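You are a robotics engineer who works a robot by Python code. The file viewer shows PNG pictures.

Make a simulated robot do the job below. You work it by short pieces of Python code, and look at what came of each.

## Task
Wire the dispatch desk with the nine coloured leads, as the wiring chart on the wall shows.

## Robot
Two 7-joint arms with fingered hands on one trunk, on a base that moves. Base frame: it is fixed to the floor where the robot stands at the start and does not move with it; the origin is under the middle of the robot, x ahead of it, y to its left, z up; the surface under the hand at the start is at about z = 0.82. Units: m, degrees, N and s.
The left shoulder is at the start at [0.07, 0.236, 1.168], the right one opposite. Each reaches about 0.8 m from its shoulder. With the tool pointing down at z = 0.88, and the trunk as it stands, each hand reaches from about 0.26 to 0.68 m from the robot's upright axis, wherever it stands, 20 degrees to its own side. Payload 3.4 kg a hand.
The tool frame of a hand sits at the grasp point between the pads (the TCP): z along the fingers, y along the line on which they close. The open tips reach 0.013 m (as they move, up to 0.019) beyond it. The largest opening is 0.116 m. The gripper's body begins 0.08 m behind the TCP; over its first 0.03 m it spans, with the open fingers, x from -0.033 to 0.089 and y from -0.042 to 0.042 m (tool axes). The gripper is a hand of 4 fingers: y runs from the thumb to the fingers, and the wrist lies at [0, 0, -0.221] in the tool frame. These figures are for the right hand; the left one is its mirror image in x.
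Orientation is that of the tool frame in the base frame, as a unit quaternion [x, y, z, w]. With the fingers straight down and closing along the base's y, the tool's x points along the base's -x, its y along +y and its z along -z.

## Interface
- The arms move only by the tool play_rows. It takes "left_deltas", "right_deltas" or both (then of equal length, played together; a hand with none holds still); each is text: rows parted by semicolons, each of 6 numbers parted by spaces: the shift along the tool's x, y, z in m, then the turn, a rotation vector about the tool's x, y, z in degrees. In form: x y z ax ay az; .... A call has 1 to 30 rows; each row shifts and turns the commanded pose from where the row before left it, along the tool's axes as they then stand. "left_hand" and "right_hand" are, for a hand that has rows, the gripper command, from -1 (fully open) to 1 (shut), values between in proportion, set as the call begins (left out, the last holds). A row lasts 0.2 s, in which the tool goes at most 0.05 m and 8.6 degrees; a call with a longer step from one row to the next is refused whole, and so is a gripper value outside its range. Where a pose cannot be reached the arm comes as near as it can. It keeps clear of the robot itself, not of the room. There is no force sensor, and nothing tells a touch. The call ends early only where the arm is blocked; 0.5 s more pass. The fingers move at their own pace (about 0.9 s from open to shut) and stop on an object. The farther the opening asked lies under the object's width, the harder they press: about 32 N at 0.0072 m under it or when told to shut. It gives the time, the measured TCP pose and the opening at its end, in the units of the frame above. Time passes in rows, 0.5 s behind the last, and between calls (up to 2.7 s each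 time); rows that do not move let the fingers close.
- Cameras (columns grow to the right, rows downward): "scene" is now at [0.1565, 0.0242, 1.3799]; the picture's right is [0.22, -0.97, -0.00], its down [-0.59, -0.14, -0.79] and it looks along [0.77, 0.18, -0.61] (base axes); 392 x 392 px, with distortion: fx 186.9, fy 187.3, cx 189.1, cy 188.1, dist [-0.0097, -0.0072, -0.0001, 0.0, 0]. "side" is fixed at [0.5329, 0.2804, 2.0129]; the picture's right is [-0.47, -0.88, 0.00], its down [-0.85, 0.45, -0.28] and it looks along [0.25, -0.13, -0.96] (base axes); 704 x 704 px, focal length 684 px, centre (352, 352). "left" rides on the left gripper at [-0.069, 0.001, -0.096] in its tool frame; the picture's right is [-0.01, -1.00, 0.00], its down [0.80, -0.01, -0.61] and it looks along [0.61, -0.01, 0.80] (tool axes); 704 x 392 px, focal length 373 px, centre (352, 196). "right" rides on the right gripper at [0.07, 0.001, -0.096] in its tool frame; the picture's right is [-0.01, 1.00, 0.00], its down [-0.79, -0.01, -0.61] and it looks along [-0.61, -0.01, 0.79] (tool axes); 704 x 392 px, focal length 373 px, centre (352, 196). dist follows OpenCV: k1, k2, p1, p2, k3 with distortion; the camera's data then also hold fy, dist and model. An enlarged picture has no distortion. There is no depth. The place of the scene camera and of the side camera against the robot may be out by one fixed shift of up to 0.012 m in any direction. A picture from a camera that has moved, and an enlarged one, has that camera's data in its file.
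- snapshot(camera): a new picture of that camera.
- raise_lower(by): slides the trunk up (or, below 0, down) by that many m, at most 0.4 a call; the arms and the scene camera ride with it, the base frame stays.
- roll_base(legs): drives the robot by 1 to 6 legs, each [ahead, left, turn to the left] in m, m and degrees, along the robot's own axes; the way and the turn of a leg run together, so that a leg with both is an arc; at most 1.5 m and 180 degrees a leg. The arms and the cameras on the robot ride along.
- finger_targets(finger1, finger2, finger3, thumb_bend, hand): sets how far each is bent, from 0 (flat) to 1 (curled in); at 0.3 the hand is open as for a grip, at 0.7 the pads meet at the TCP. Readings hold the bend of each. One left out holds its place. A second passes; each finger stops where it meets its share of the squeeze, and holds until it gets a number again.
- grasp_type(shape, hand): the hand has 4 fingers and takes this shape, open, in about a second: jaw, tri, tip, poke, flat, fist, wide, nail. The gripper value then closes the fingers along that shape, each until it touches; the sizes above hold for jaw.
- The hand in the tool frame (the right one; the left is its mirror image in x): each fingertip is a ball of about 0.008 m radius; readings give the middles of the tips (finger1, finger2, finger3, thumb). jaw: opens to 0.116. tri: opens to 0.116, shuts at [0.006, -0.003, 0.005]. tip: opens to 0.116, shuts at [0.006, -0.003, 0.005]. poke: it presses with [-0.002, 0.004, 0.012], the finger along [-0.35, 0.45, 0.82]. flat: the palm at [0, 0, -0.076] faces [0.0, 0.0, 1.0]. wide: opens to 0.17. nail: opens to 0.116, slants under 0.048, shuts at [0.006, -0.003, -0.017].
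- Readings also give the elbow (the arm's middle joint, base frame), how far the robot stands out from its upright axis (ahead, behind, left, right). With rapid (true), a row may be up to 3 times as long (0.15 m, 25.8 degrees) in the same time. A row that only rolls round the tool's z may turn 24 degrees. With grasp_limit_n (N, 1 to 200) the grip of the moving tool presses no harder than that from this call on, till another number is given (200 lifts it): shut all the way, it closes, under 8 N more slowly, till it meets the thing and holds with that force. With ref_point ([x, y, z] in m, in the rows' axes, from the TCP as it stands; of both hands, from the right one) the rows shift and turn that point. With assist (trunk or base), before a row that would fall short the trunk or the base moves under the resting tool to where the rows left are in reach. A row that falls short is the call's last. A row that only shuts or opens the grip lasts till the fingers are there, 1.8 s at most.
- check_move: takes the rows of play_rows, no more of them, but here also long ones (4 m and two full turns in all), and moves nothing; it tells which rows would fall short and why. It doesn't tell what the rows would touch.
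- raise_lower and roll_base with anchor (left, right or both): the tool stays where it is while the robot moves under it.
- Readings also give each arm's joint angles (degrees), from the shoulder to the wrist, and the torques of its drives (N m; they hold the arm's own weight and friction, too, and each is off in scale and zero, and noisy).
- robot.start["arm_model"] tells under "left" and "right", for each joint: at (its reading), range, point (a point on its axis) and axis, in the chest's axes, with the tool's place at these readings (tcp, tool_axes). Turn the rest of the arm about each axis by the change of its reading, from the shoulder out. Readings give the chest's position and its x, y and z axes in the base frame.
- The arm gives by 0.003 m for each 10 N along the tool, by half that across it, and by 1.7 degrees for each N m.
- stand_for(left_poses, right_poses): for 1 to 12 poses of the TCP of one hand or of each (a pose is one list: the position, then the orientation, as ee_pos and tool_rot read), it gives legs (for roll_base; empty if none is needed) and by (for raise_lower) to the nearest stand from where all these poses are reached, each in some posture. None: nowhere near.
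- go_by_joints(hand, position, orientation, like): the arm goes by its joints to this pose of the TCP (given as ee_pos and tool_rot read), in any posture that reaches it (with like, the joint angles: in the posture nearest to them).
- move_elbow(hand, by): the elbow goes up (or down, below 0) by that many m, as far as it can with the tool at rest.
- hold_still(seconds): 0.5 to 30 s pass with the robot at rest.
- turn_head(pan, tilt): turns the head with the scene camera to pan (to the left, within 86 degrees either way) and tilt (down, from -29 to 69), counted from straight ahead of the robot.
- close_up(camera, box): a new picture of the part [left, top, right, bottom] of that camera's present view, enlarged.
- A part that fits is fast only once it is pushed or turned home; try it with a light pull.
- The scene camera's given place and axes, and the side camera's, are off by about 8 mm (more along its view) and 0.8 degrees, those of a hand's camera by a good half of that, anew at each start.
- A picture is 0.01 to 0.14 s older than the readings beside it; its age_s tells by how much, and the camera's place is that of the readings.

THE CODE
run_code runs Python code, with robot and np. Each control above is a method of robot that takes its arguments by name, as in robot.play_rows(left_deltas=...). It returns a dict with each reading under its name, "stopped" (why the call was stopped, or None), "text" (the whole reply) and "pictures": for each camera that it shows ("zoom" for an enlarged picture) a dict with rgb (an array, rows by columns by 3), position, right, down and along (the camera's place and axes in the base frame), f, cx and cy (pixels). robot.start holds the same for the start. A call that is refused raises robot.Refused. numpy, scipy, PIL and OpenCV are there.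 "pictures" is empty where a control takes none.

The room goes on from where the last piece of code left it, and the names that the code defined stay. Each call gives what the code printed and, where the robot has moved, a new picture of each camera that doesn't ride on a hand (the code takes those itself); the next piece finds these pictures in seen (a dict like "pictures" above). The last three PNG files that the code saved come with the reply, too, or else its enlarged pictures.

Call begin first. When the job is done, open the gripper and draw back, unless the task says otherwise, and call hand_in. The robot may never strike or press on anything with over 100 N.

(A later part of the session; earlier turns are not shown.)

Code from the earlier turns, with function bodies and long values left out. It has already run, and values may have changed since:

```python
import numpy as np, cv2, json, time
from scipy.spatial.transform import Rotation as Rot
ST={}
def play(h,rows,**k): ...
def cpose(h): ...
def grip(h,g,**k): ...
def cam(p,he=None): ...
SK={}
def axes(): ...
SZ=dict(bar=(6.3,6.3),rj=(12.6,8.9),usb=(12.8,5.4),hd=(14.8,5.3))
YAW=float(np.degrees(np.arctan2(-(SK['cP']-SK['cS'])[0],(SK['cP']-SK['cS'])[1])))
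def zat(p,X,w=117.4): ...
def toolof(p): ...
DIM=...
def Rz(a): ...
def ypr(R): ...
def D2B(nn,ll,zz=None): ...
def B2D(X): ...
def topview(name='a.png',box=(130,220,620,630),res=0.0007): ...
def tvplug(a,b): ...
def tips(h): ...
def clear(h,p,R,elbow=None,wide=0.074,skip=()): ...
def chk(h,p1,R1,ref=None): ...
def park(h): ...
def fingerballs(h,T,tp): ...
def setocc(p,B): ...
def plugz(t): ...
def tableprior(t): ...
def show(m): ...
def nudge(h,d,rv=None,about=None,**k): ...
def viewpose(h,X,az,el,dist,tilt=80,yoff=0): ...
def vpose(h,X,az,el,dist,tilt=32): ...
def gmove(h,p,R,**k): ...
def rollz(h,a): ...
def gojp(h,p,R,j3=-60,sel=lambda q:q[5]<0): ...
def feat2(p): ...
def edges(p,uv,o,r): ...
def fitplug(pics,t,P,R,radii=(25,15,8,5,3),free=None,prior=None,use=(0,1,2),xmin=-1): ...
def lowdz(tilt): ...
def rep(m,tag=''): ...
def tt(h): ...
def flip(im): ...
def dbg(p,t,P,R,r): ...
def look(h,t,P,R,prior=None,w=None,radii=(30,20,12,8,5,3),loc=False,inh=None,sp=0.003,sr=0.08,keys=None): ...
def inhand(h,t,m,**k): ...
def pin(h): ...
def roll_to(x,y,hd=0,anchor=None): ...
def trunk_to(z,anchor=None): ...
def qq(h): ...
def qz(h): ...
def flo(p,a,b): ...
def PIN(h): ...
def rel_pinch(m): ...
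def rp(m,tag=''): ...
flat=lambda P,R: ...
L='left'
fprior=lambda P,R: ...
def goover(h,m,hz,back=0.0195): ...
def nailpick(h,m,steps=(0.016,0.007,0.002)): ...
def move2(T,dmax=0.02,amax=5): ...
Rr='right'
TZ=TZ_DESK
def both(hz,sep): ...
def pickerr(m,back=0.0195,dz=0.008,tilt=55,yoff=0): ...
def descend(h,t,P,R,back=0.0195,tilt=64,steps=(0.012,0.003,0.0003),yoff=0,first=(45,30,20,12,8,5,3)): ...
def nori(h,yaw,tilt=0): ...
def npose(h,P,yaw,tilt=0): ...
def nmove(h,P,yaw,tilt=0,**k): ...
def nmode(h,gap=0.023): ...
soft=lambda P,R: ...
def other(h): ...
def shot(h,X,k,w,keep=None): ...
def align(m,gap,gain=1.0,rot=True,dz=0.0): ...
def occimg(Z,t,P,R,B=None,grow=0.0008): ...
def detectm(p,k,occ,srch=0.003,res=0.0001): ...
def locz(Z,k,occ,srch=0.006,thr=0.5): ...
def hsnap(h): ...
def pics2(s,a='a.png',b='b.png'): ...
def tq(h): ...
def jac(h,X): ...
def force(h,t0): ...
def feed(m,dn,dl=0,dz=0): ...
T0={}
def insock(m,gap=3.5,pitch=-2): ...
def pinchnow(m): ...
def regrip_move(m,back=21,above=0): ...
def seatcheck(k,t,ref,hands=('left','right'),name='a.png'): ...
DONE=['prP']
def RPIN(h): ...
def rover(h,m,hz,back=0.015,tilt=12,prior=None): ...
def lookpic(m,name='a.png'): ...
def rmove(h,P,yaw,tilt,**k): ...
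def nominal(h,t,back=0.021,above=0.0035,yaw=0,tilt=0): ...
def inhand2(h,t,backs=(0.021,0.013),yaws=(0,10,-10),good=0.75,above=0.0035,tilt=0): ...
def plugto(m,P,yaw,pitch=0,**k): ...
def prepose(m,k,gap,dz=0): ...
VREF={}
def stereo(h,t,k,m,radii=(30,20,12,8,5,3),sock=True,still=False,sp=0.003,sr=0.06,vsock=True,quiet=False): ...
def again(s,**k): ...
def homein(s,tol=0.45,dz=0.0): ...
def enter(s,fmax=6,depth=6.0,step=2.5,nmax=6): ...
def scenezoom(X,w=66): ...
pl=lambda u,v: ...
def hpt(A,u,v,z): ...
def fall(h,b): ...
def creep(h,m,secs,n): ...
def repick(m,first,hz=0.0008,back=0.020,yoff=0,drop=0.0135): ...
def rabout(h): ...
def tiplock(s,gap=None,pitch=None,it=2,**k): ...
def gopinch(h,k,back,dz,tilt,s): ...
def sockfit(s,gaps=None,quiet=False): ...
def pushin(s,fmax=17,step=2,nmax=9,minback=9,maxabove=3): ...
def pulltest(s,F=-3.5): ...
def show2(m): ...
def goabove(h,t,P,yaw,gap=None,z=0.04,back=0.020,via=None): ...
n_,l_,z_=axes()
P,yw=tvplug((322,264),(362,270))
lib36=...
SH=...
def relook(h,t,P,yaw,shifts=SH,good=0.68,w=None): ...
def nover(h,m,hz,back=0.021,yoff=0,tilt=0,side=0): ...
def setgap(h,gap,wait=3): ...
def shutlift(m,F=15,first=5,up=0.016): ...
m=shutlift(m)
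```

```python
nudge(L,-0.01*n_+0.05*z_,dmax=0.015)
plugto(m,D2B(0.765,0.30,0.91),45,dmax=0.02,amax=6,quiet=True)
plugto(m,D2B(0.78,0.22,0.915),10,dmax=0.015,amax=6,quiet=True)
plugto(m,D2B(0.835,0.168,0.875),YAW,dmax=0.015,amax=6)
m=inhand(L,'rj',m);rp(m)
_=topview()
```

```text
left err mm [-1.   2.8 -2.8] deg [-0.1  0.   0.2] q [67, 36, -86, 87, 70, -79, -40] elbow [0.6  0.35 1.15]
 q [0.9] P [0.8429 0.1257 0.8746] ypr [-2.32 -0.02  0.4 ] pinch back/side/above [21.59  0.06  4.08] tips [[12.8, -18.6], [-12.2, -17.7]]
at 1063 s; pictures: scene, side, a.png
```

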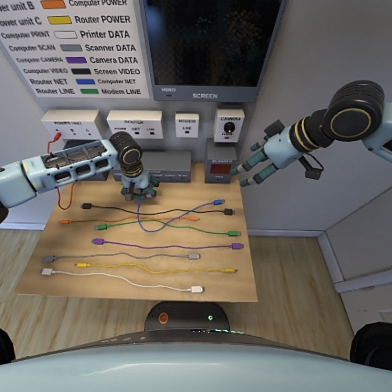

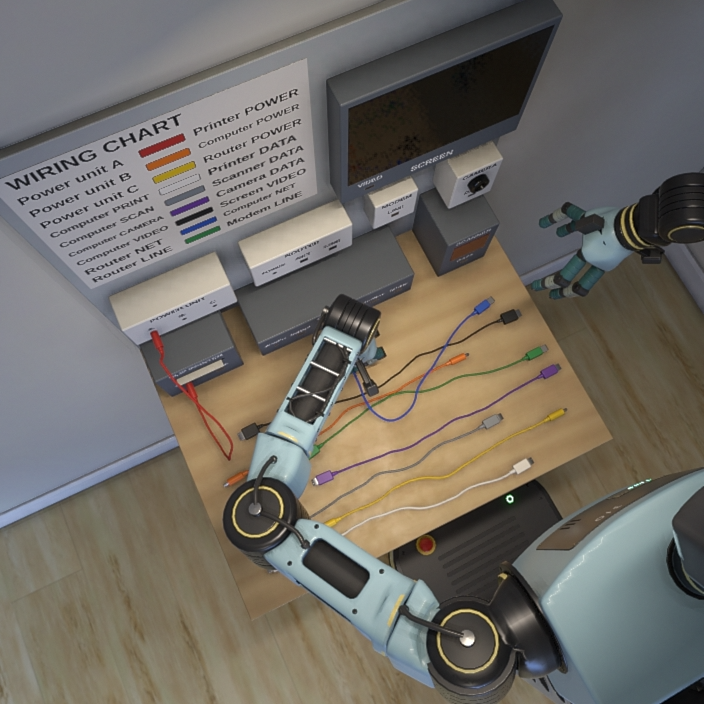

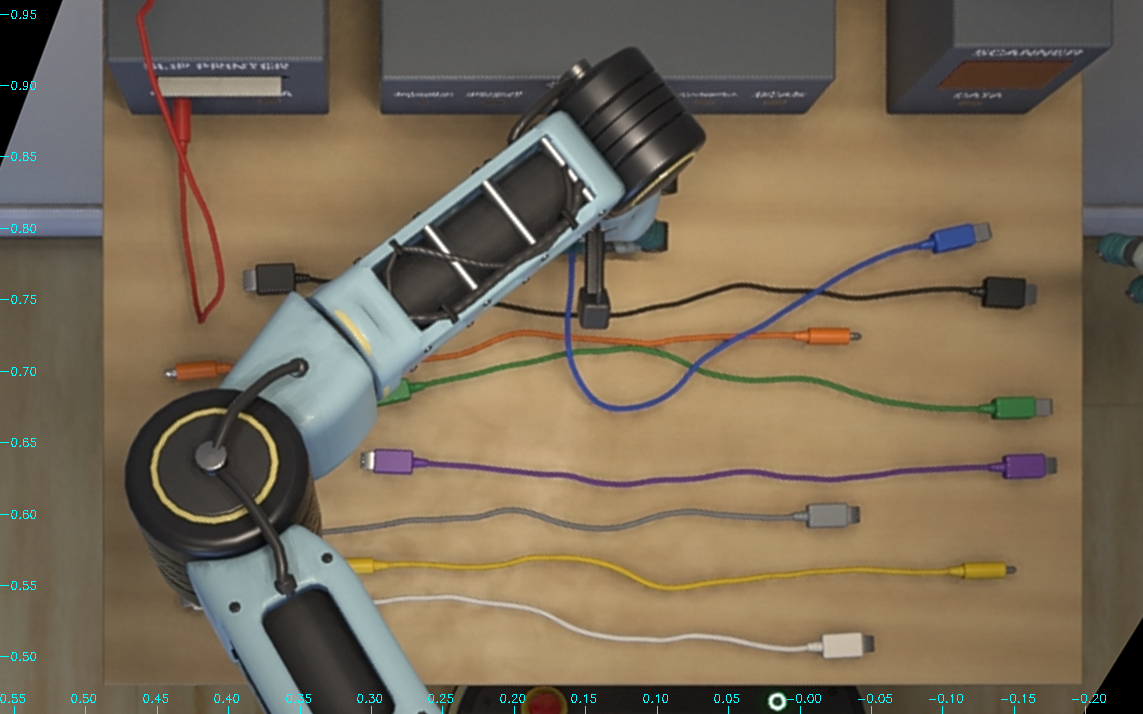

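```python
lib37='''
def viewer(v,k,az=66,el=12,dist=0.28,tilt=None):
    n,l,z=axes();X=SK[k]-0.015*n;sg=1 if v=='right' else -1
    p,R=vpose(v,X,sg*az+(0 if sg>0 else 2*YAW),el,dist,tilt=(36-(el-10)*0.6) if tilt is None else tilt)
    print('viewer',B2D(p).round(3),clear(v,p,R,wide=0.056)[:2]);return p,R
def setup(m,k,gap=14,ref=None,**kw):
    h=m['h'];v=other(h);T=viewer(v,k,**kw);t=chk(v,*T)['text']
    if not t.startswith('every row'): raise RuntimeError(t[:300])
    if ref: VREF[k]=ref
    p,R=T;pc,Rc=cpose(v)
    if np.linalg.norm(p-pc)>0.08: gmove(v,p+[-0.01,0,0.05],R,quiet=True)
    move2({h:prepose(m,k,gap),v:T},dmax=0.015,amax=5)
    return stereo(h,m['t'],k,m,radii=(45,30,20,12,8,5,3))
'''
open('lib37.py','w').write(lib37);exec(lib37)
s=setup(m,'cN',ref='cV');pics2(s,'b.png','c.png')
s=homein(s)
pics2(s,b=None);print(SZ)
```

```text
viewer [0.805 0.017 0.87 ] [(27.3, 'table', 4), (29.1, 'computer', 2)]
left [-0.7  0.9 -0.2] [ 0.1 -0.1 -0.2] [66, 32, -88, 80, 71, -75, -44]
right [-1.2 -0.1 -0.9] [ 0.2  0.  -0.1] [57, 31, -81, 92, 67, -48, -99]
q [0.87, 0.66] sock 0.78 0.83 True tip [-14.8  -2.    1. ] ypr [-0.2  0.2 -0.6] pinch [20.3  0.1  3. ]
q [0.89, 0.46] sock 0.82 0.75 True tip [-7.7 -0.7  0.8] ypr [-0.1  0.  -0. ] pinch [20.   0.1  2.8]
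q [0.86, 0.48] sock 0.73 0.73 True tip [-3.8  0.8 -0.3] ypr [-0.2  0.   0.1] pinch [20.4  0.1  3.1]
q [0.86, 0.54] sock 0.72 0.73 True tip [-2.5 -0.2 -0.2] ypr [-0.1 -0.1  0.2] pinch [20.4  0.1  3.2]
{'bar': (6.3, 6.3), 'rj': (12.6, 8.9), 'usb': (12.8, 5.4), 'hd': (14.8, 5.3)}
at 1070 s; pictures: scene, side, b.png, c.png, a.png
```

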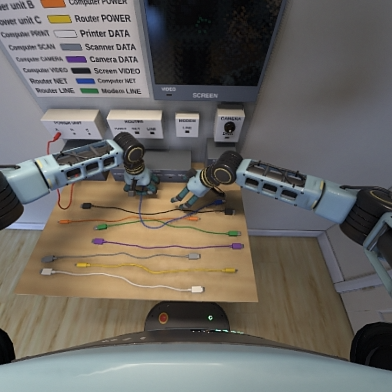

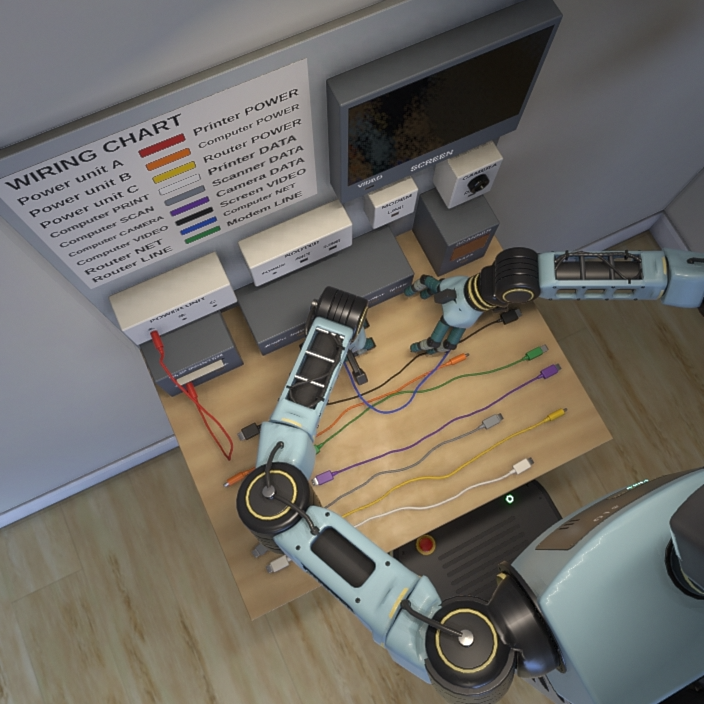

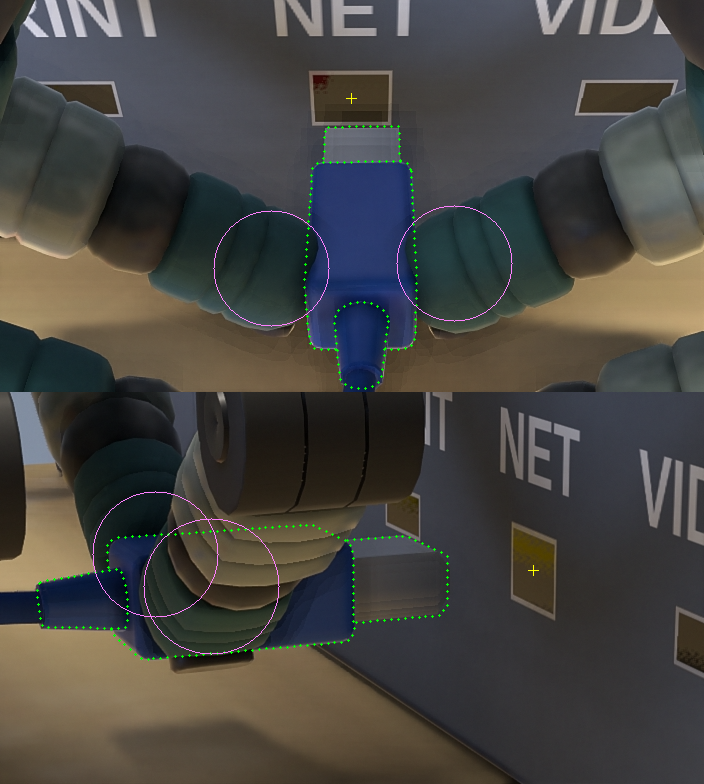

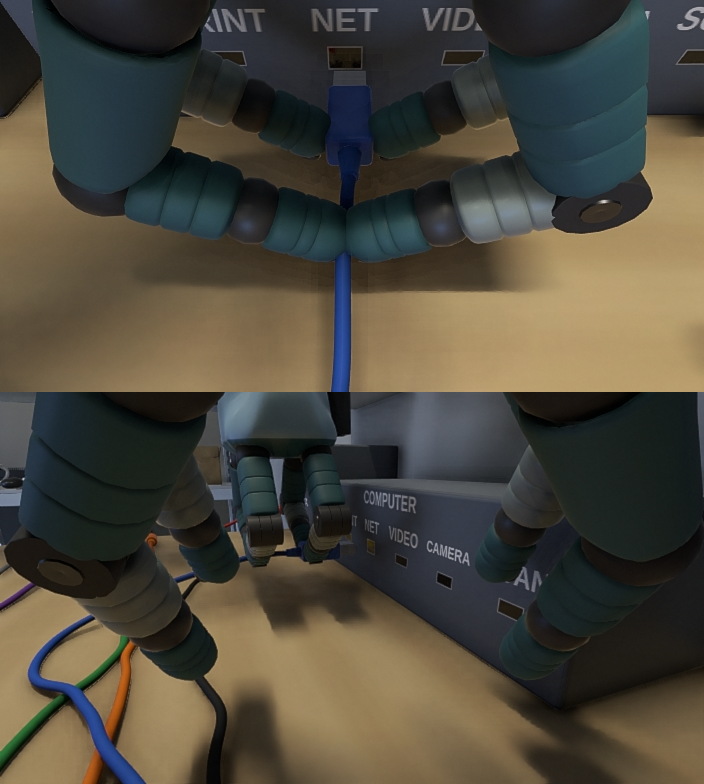

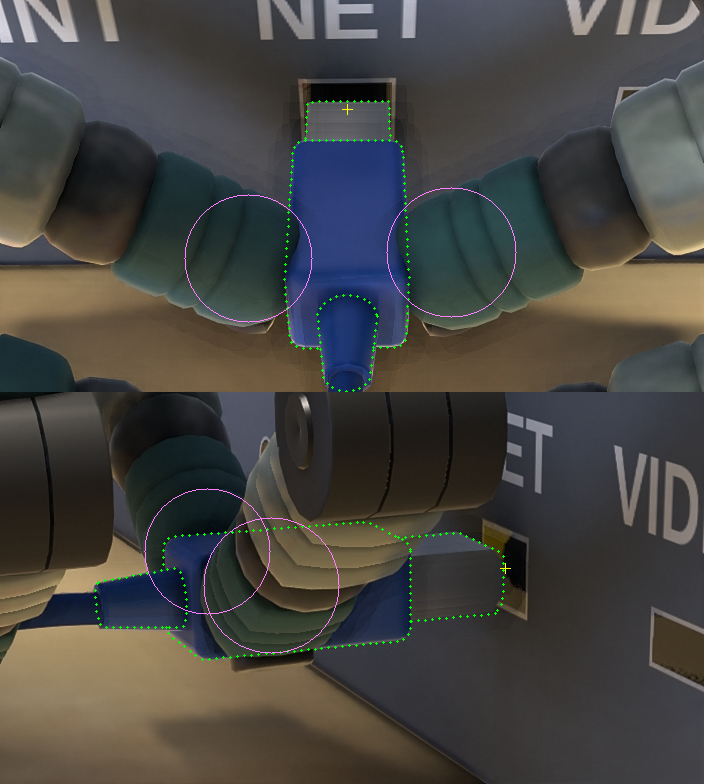

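```python
lib38='''
def drive(s,grip_n=25,fmax=17,step=2.2,nmax=14,maxabove=7.0,minback=12):
    h=s['h'];T0[h]=tq(h);TL=DIM[s['t']][4]
    if grip_n: play(h,[[0]*6],grasp_limit_n=grip_n)
    for i in range(nmax):
        F=force(h,T0[h]);out=s['tip'][0]<-0.5 and s['Z']['ok']
        dl,dz=(-0.6*s['tip'][1],-0.6*s['tip'][2]) if out else (-np.clip(F[1],-4,4)*0.06,-np.clip(F[2],-4,4)*0.06)
        feed(s,step,dl,dz);F=force(h,T0[h])
        s=again(s,vsock=False) if s['tip'][0]+step<0.8 and F[0]<2 else sockfit(s)
        globals()['s']=s;r=rel_pinch(s)
        if F[0]>fmax: break
        if F[0]>6 and s['tip'][0]<1.8: print('JAM');break
        if min(s['q'])>0.45 and (r[0]<minback or r[2]>maxabove): print('SLIP');break
    return s
def letgo(s,gap=0.032,up=0.035,back=0.008):
    h=s['h'];n,l,z=axes();grip(h,1-2*gap/0.116,grasp_limit_n=200);play(h,[[0]*6]*2)
    nudge(h,-back*n+up*z,dmax=0.008);s=sockfit(s);pics2(s,b=None);return s
'''
open('lib38.py','w').write(lib38);exec(lib38)
s=drive(s);pics2(s,b=None)
```

```text
fed 2.2 moved [1.7 0.7 0.6] F [-0.7 -0.   1.4]
q [0.81, 0.49] sock 0.59 False True tip [-0.2  0.1 -0.4] ypr [-0.3  0.5 -0.1] pinch [19.8  0.2  2.2]
  fed 2.2 moved [ 1.  -0.1 -0.9] F [-0.2 -0.1  1.8]
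q [0.8, 0.72] depth 1.8 ypr [-0.3  0.3  1.2] pinch [20.8  0.2  3.1] adc [0.1 1.  0.3]
  fed 2.2 moved [ 2.5 -0.1  0.3] F [ 1.6 -0.1  1. ]
q [0.81, 0.78] depth 3.3 ypr [ 0.1 -0.4  0.8] pinch [20.4  0.3  2.9] adc [0.6 1.7 0.5]
  fed 2.2 moved [0.9 0.1 0.1] F [3.1 0.8 1.9]
q [0.85, 0.79] depth 4.2 ypr [-0.6  0.5  0.6] pinch [20.1  0.2  2.6] adc [0.6 1.6 0. ]
  fed 2.2 moved [ 2.6  1.8 -1.1] F [2.9 0.8 1.2]
q [0.86, 0.68] depth 6.6 ypr [-0.6 -0.3  0.5] pinch [19.8  0.2  2.4] adc [-0.5  0.5 -1.5]
  fed 2.2 moved [ 1.7 -1.  -0. ] F [5.8 0.7 2. ]
q [0.83, 0.68] depth 7.3 ypr [-0.6  0.1  0.8] pinch [19.8  0.2  2.4] adc [-0.3  0.4 -0.4]
  fed 2.2 moved [-0.1 -1.4  0.9] F [9.1 0.5 1.7]
q [0.86, 0.84] depth 8.6 ypr [-0.4 -0.   0.3] pinch [19.2  0.1  2. ] adc [-0.5  1.2 -0.4]
  fed 2.2 moved [ 5.1  0.9 -0.7] F [7.7 0.7 0.9]
q [0.84, 0.62] depth 11.8 ypr [-0.4 -0.9  0.3] pinch [19.4 -0.3  1.9] adc [-0.3  0.9 -1.5]
  fed 2.2 moved [ 1.3 -0.1 -0.2] F [11.8  0.7 -0.8]
q [0.86, 0.83] depth 13.2 ypr [-0.5  0.7  0.3] pinch [19.1  0.4  2. ] adc [ 1.3  0.4 -0.4]
  fed 2.2 moved [ 0.4 -0.1 -0.2] F [16.7 -0.9 -0.1]
q [0.86, 0.81] depth 13.0 ypr [-0.1  0.6  0.7] pinch [18.6 -0.6  1.3] adc [ 1.2  0.4 -0.6]
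  fed 2.2 moved [-0.7  0.6  0.4] F [20.3 -0.7 -0.9]
q [0.87, 0.84] depth 13.2 ypr [0.1 0.7 0.8] pinch [18.2 -0.6  1.1] adc [ 0.8  0.5 -1.2]
at 1079 s; pictures: scene, side, a.png
```

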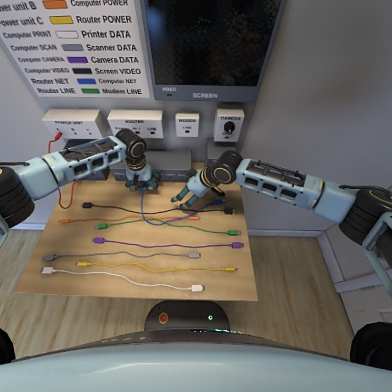

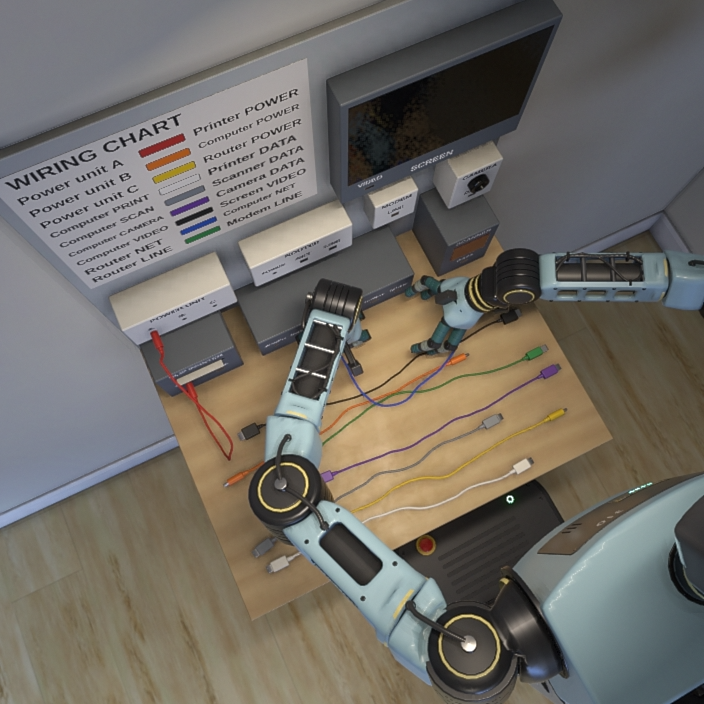

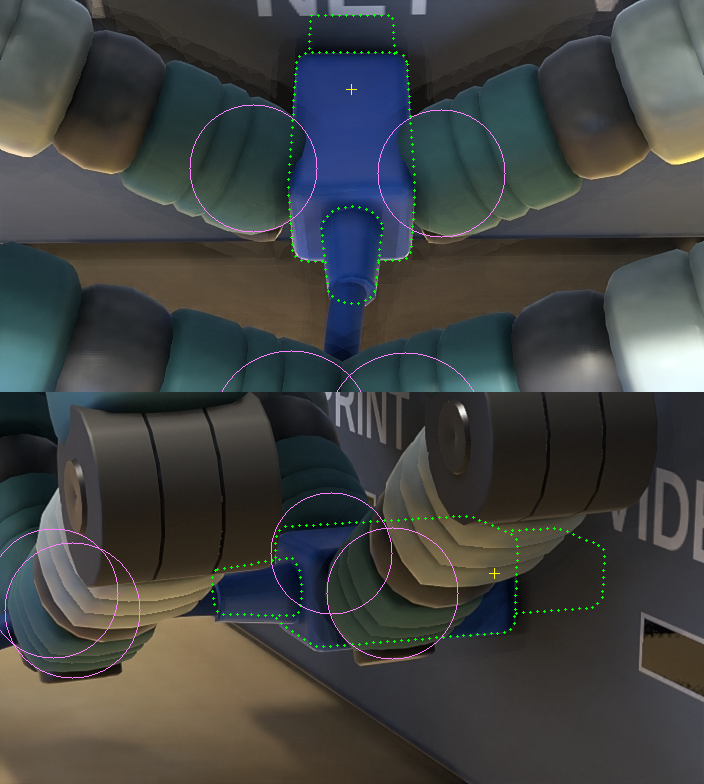

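```python
s=pulltest(s);s=letgo(s);DONE.append('cN')
p_,R_=cpose(Rr);pl_,Rl_=cpose(L)
move2({L:(pl_+[-0.05,0,0.07],Rl_),Rr:(p_+[-0.06,-0.16,0.17],Rz(-15)@R_)},dmax=0.035)
roll_to(0.30,-0.15,0)
_=topview('b.png')
```

```text
fed -3.5 moved [-0.2 -0.  -0. ] F [14.2  0.1 -0.6]
  fed -3.5 moved [ 0.4 -1.4  0.1] F [5.1 0.1 0.2]
  fed -2 moved [-0.3  0.2  0.1] F [-1.2  0.   1.7]
  fed -2 moved [-1.4  0.8  0.4] F [-4.9  0.3 -0.2]
q [0.81, 0.82] depth 12.9 ypr [0.1 0.3 0.9] pinch [20.  -0.6  1.7] adc [0.7 1.7 0.2]
  fed 1.5 moved [ 0.1  0.  -0.2] F [-1.2  0.1 -1.9]
q [0.87, 0.84] depth 12.9 ypr [-0.2  1.6  0.4] pinch [28.6 -0.9 33.1] adc [ 1.2  1.8 -1. ]
left [-0.6  1.3  0.3] [ 0.2  0.3 -0. ] [74, 41, -84, 98, 76, -87, -36]
right [-1.   0.6 -3.2] [-0.2 -0.1 -0.1] [64, 72, -65, 130, 81, -60, -85]
base (0.297, -0.145, -0.7) None
at 1089 s; pictures: scene, side, a.png, b.png
```

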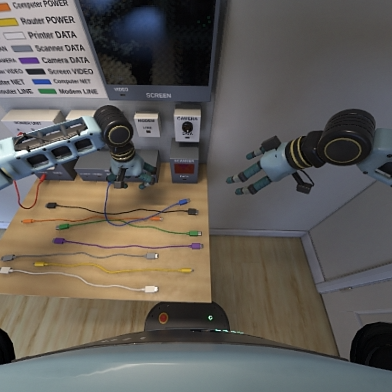

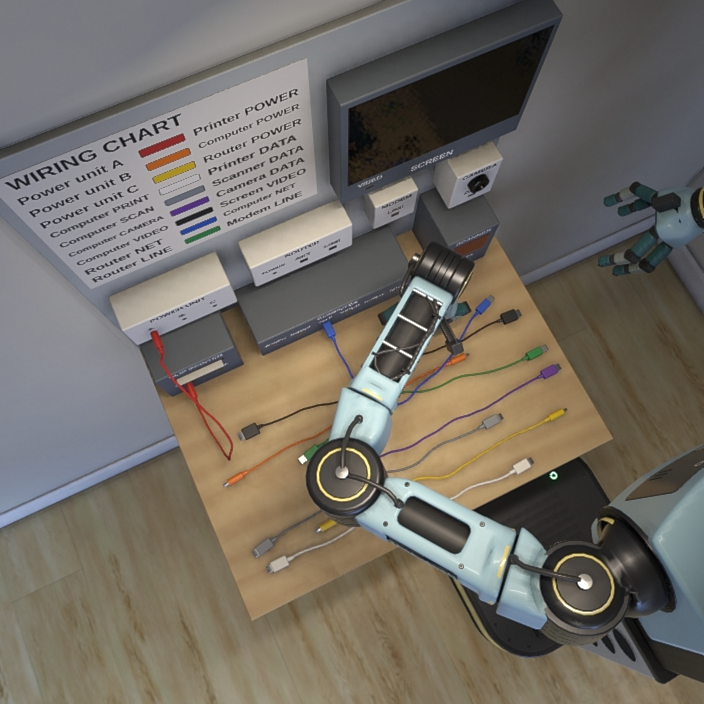

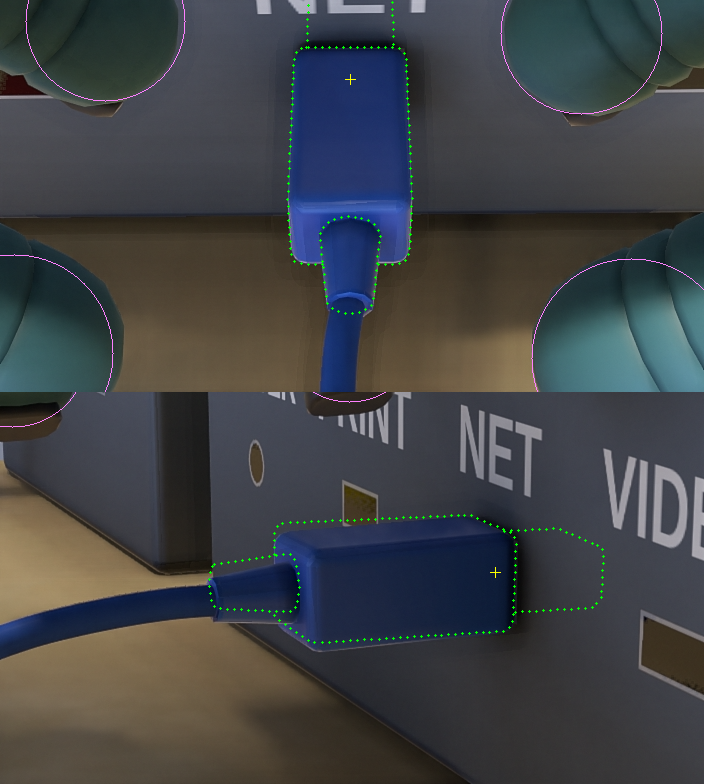

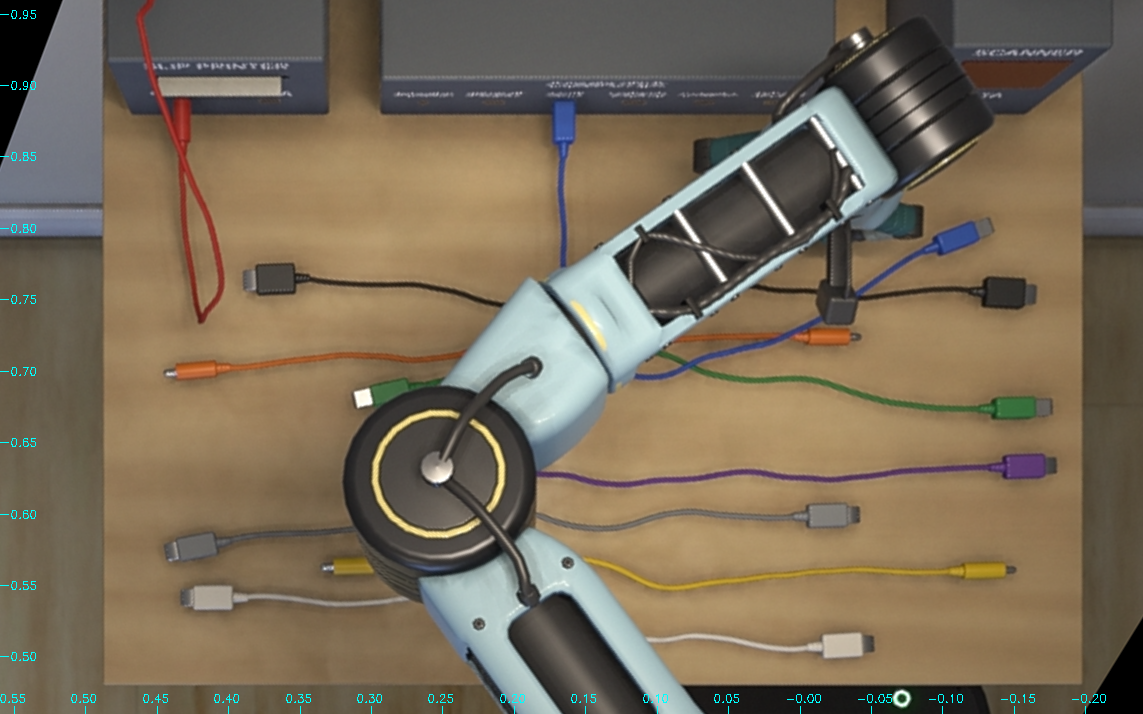

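```python
P,yw=tvplug((975,232),(936,246));print(B2D(P),yw)
m=goabove(L,'rj',P,yw,gap=0.022)
for hz in (0.016,0.007,0.003):
    m=nover(L,m,hz,back=0.0205)
lookpic(m)
```

```text
[ 0.7972 -0.1228  0.8239] -72.81053790505995
tips [[-18.5, 18.8, -18.2], [18.5, 18.2, -16.8], [18.9, -18.8, -16.9], [-19.1, -19.7, -18.0]]
left err mm [-0.3 -2.1  2.9] deg [-0.3 -0.2  0.1] q [69, 17, -92, 77, 72, -78, -99] elbow [0.62 0.13 1.14]
q [0.82] nl [ 0.7954 -0.1211] yaw -71.8 pinch [18.9 -1.8 35.3]
q [0.89] nl [ 0.7961 -0.1223] yaw -71.7 pinch [22.1 -0.  14.6]
q [0.9] nl [ 0.7962 -0.1212] yaw -71.6 pinch [20.9  0.5  6.3]
q [0.92] nl [ 0.7964 -0.122 ] yaw -71.6 pinch [20.2  0.6  2.8]
at 1100 s; pictures: scene, side, a.png
```

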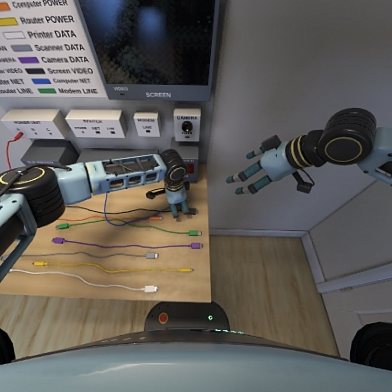

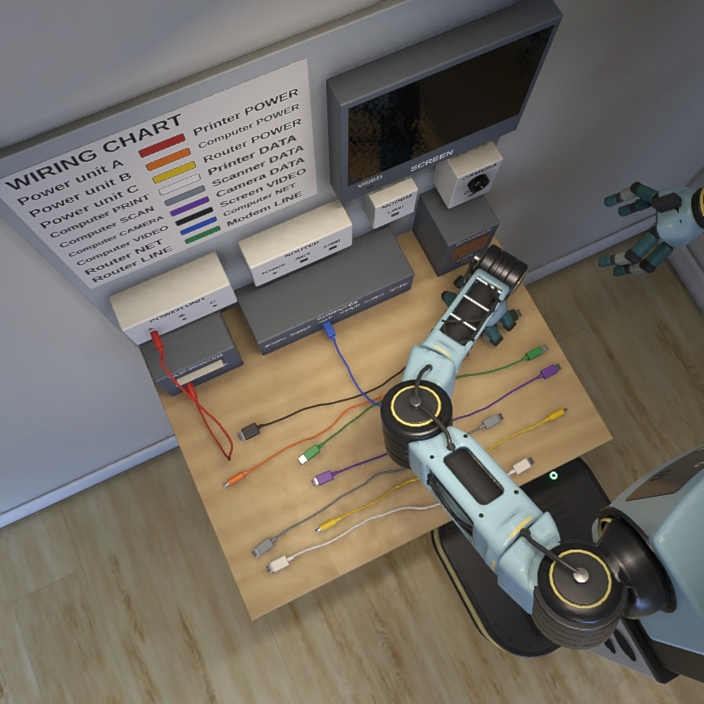

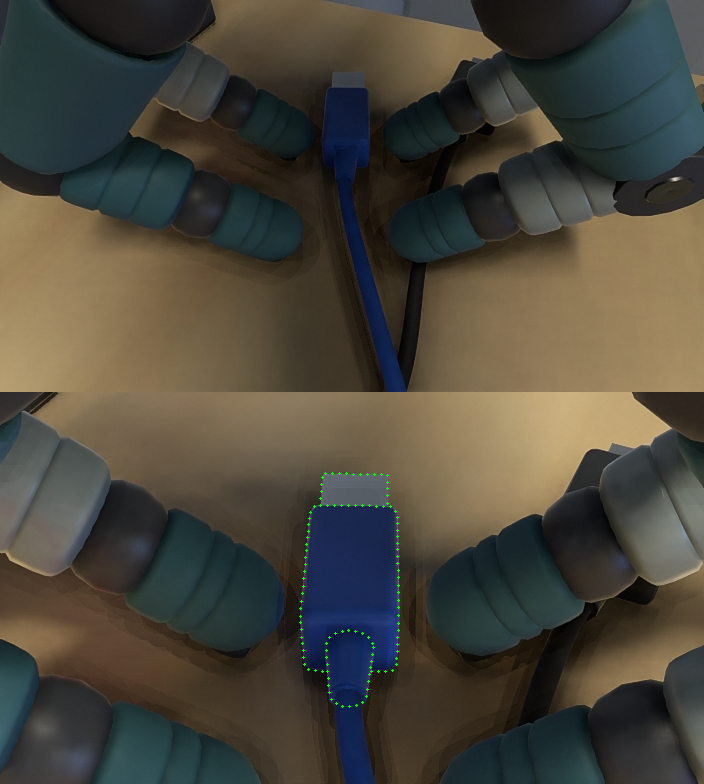

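```python
m=shutlift(m);lookpic(m,'b.png');assert m['q'][0]>0.6
nudge(L,-0.02*n_+0.01*l_+0.07*z_,dmax=0.015)
plugto(m,D2B(0.79,0.04,0.99),-40,dmax=0.02,amax=6,quiet=True)
plugto(m,D2B(0.86,0.174,1.015),YAW,dmax=0.02,amax=6)
m=inhand(L,'rj',m);rp(m)
s=setup(m,'rN',ref='rL',el=5,tilt=30)
s=homein(s)
pics2(s,b='c.png')
```

```text
[[-19.4, 11.0, -18.3], [19.1, 12.8, -17.1], [18.9, -14.3, -18.4], [-18.5, -3.7, -17.1]]
[[-19.7, 8.7, -19.5], [19.2, 13.0, -17.4], [19.7, -12.6, -18.3], [-19.6, -2.9, -17.9]]
in hand q [0.88] pinch [20.39  0.3   3.76] yaw/pitch/roll in hand [ 5.31  1.41 -0.72]
left err mm [ 0.5 -2.8 -1.5] deg [-0.  -0.   0.2] q [79, 54, -79, 89, 82, -91, -63] elbow [0.55 0.29 1.22]
 q [0.88] P [0.8693 0.1358 1.0141] ypr [-3.78  1.1  -0.29] pinch back/side/above [20.9   0.29  3.84] tips [[13.0, -17.4], [-12.6, -18.3]]
viewer [0.86  0.015 0.989] [(33.8, 'modem', 2), (47.7, 'lens', 7)]
left [-0.5 -1.2  1. ] [ 0.1  0.  -0.2] [82, 45, -81, 74, 81, -90, -68]
right [ 0.3  0.6 -1.3] [-0.2  0.1  0.1] [74, 2, -76, 65, 73, -64, -97]
q [0.75, 0.68] sock 0.95 0.93 True tip [-13.7   0.6  -0.8] ypr [-0.1 -0.7  0.5] pinch [19.6  0.3  3.2]
q [0.79, 0.44] sock 0.94 0.92 True tip [-8.4 -0.1  0.2] ypr [-0.4  0.5 -0.3] pinch [20.1  0.3  3.4]
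q [0.86, 0.55] sock 0.82 0.82 True tip [-2.7 -0.5 -0.2] ypr [-0.5  0.3  0.5] pinch [20.7  0.3  4. ]
q [0.81, 0.61] sock 0.89 0.82 True tip [-3.4  0.3 -0.1] ypr [-0.6  0.3  0.5] pinch [19.8  0.3  3.4]
at 1132 s; pictures: scene, side, b.png, a.png, c.png
```

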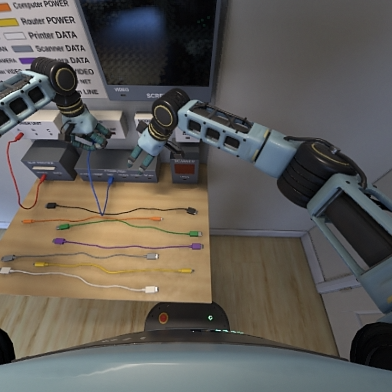

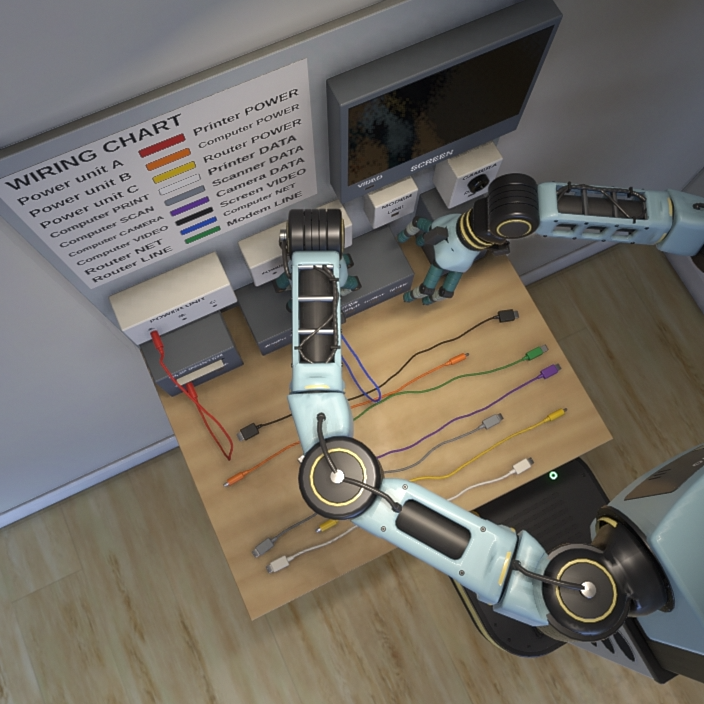

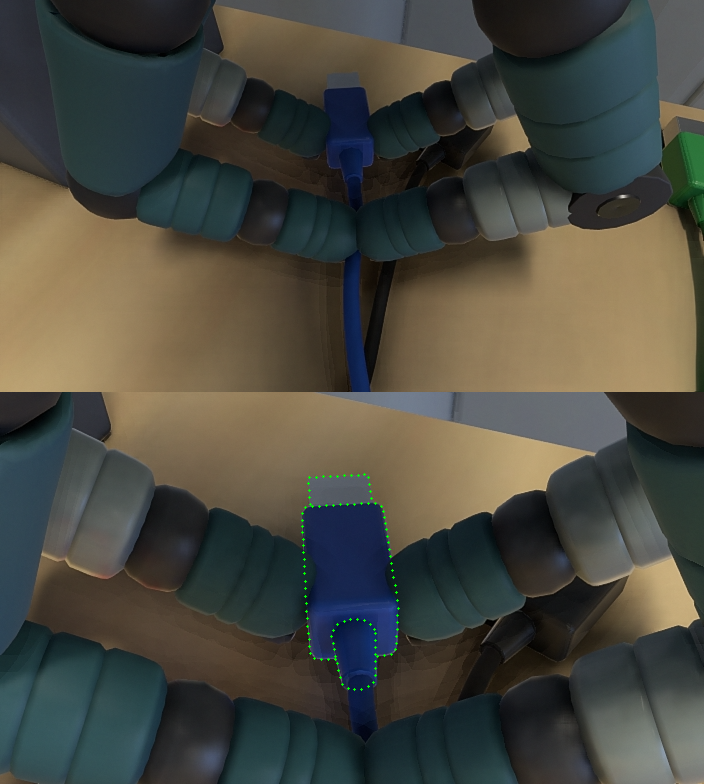

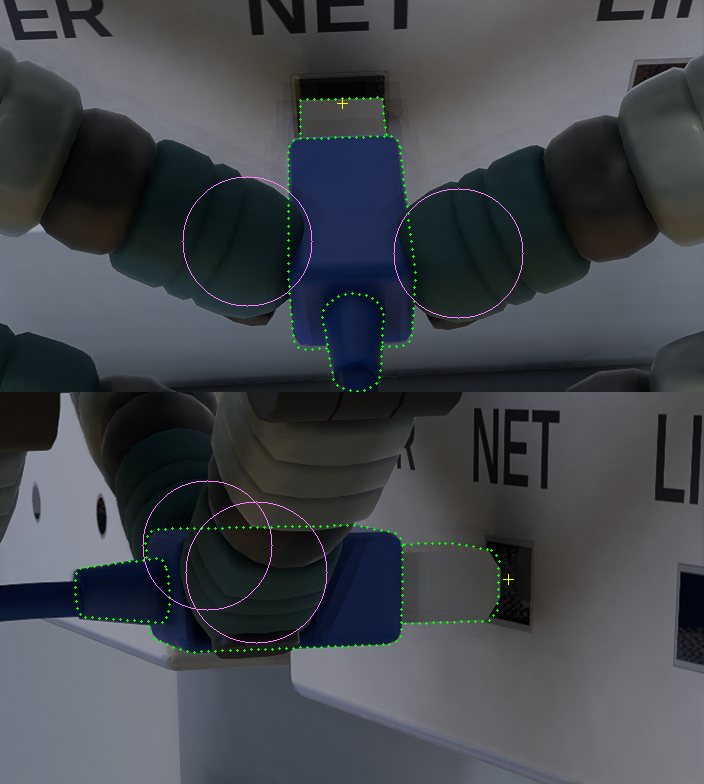

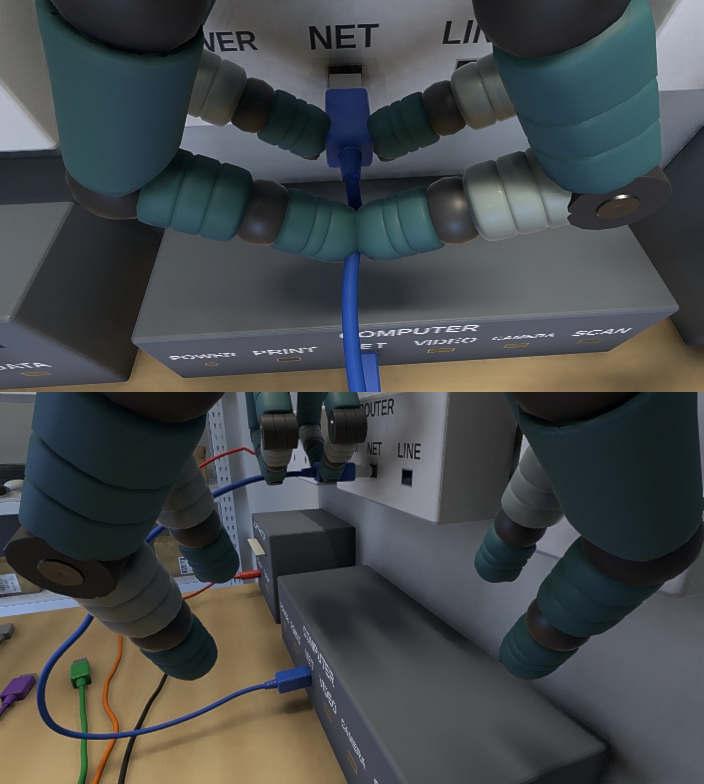

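```python
s=drive(s,fmax=15);pics2(s,b=None)
```

```text
fed 2.2 moved [ 2.2 -0.   1.4] F [ 0.2  0.2 -0.4]
q [0.81, 0.38] sock 0.83 False True tip [-1.5 -0.1 -0.8] ypr [-1.4  1.2 -0.8] pinch [20.3 -0.2  3.6]
  fed 2.2 moved [ 1.  -0.1 -0.1] F [-0.4  0.3  0.8]
q [0.85, 0.16] sock 0.79 False True tip [-2.1  0.3 -0.6] ypr [-1.4  1.9  0.2] pinch [19.9 -0.2  3.1]
  fed 2.2 moved [ 2.9  0.1 -1.7] F [ 1.6 -0.2  0.8]
q [0.87, 0.12] sock 0.67 False True tip [ 1.6 -1.6 -3.9] ypr [-0.9  2.5  0.1] pinch [20.5 -0.2  4. ]
  fed 2.2 moved [ 0.9 -0.9  2.4] F [ 3.5 -0.1  0.1]
q [0.83, 0.59] depth 3.8 ypr [-0.9  3.7  0.1] pinch [20.3 -0.2  3.8] adc [ 0.5  1.6 -1.1]
  fed 2.2 moved [ 1.7  0.4 -0.5] F [ 4.2 -0.1  1.1]
q [0.82, 0.64] depth 6.1 ypr [-1.   3.6  0.2] pinch [20.4 -0.2  3.9] adc [-0.9  1.4 -2.1]
  fed 2.2 moved [ 1.6 -0.1  0.9] F [ 8.2 -0.7  1.6]
q [0.83, 0.7] depth 6.8 ypr [-0.3  3.7 -0.4] pinch [19.9 -0.2  3.7] adc [ 0.5  1.4 -1.2]
  fed 2.2 moved [ 1.8  0.6 -0.9] F [10.7  0.9  1.7]
q [0.82, 0.68] depth 7.5 ypr [-1.2  3.8 -0.3] pinch [19.5 -0.2  3.5] adc [ 0.4  0.8 -0.3]
  fed 2.2 moved [ 0.3 -0.3 -0.6] F [14.   0.6  1.6]
q [0.85, 0.71] depth 8.5 ypr [-1.1  3.8 -0.3] pinch [19.2 -0.2  3.4] adc [0.8 0.1 0.7]
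  fed 2.2 moved [ 4.7  0.2 -0.9] F [11.5  0.7  1.4]
q [0.81, 0.71] depth 12.8 ypr [-0.6  2.8  0.2] pinch [19.5 -0.2  3.5] adc [-0.5  1.3  0.4]
  fed 2.2 moved [0.3 0.1 0.1] F [16.   1.2  1.8]
q [0.85, 0.71] depth 12.9 ypr [-0.7  3.1  0.4] pinch [19.1 -0.2  3.5] adc [-0.6  1.3  0.3]
at 1150 s; pictures: scene, side, a.png
```

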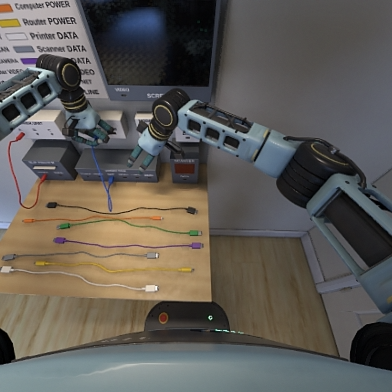

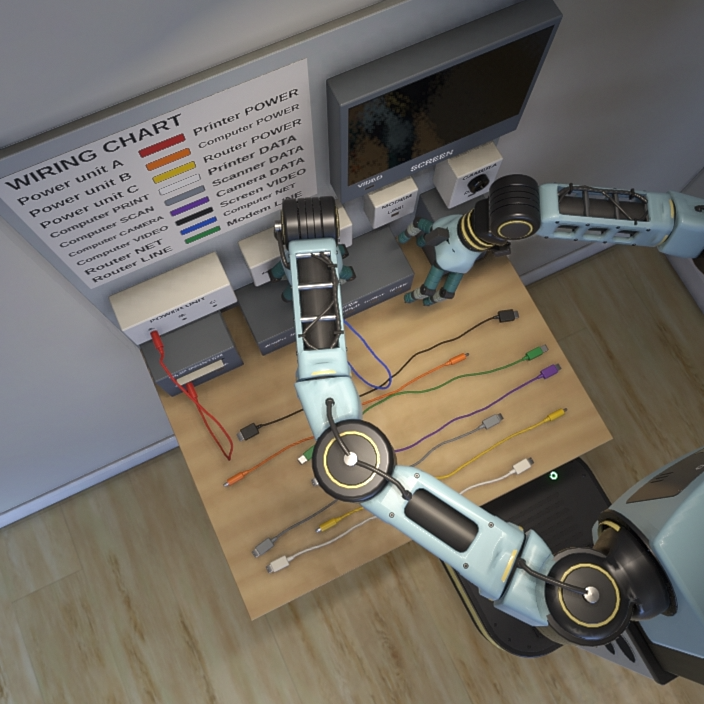

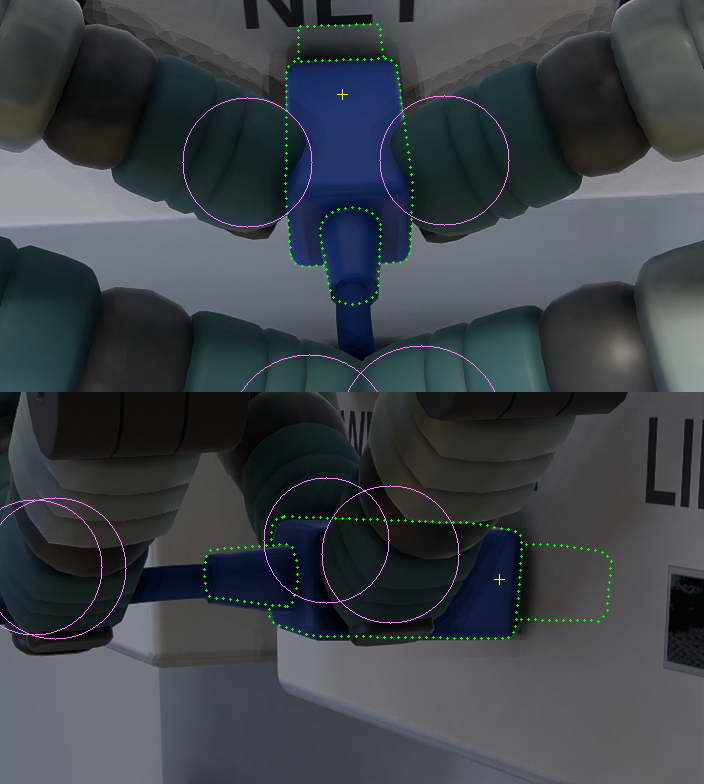

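```python
s=pulltest(s);s=letgo(s);DONE.append('rN')
p_,R_=cpose(Rr);pl_,Rl_=cpose(L)
move2({L:(pl_+[-0.12,0.02,0.04],Rl_),Rr:(p_+[-0.12,-0.20,0.06],Rz(-15)@R_)},dmax=0.035)
nmove(L,D2B(0.70,0.30,1.08),20)
_=topview('b.png')
```

```text
fed -3.5 moved [-0.3 -0.  -0.2] F [10.1  0.5  1.7]
  fed -3.5 moved [-0.5 -0.  -0.2] F [0.4 0.3 3.3]
  fed -2 moved [ 0.  -0.8 -0.9] F [-5.5 -0.2 -0.1]
q [0.82, 0.69] depth 12.8 ypr [-0.7  1.2  0.5] pinch [20.4 -0.2  3.5] adc [-0.5  1.9 -1.9]
  fed 1.5 moved [-0.   0.1  0.2] F [-2.9  0.6 -0. ]
q [0.85, 0.84] depth 12.7 ypr [-0.9  2.   0.7] pinch [30.4 -0.5 36.7] adc [-0.8  0.2 -0.4]
left [-0.8 -0.1  1. ] [-0.2  0.2 -0.2] [86, 64, -76, 103, 89, -100, -58]
right [0.3 1.3 0.6] [0.  0.1 0. ] [71, 52, -70, 127, 72, -73, -69]
left err mm [-0.1 -1.3  2.2] deg [-0.   0.1 -0.1] q [82, 89, -74, 112, 93, -97, -46] elbow [0.4  0.36 1.24]
at 1160 s; pictures: scene, side, a.png, b.png
```

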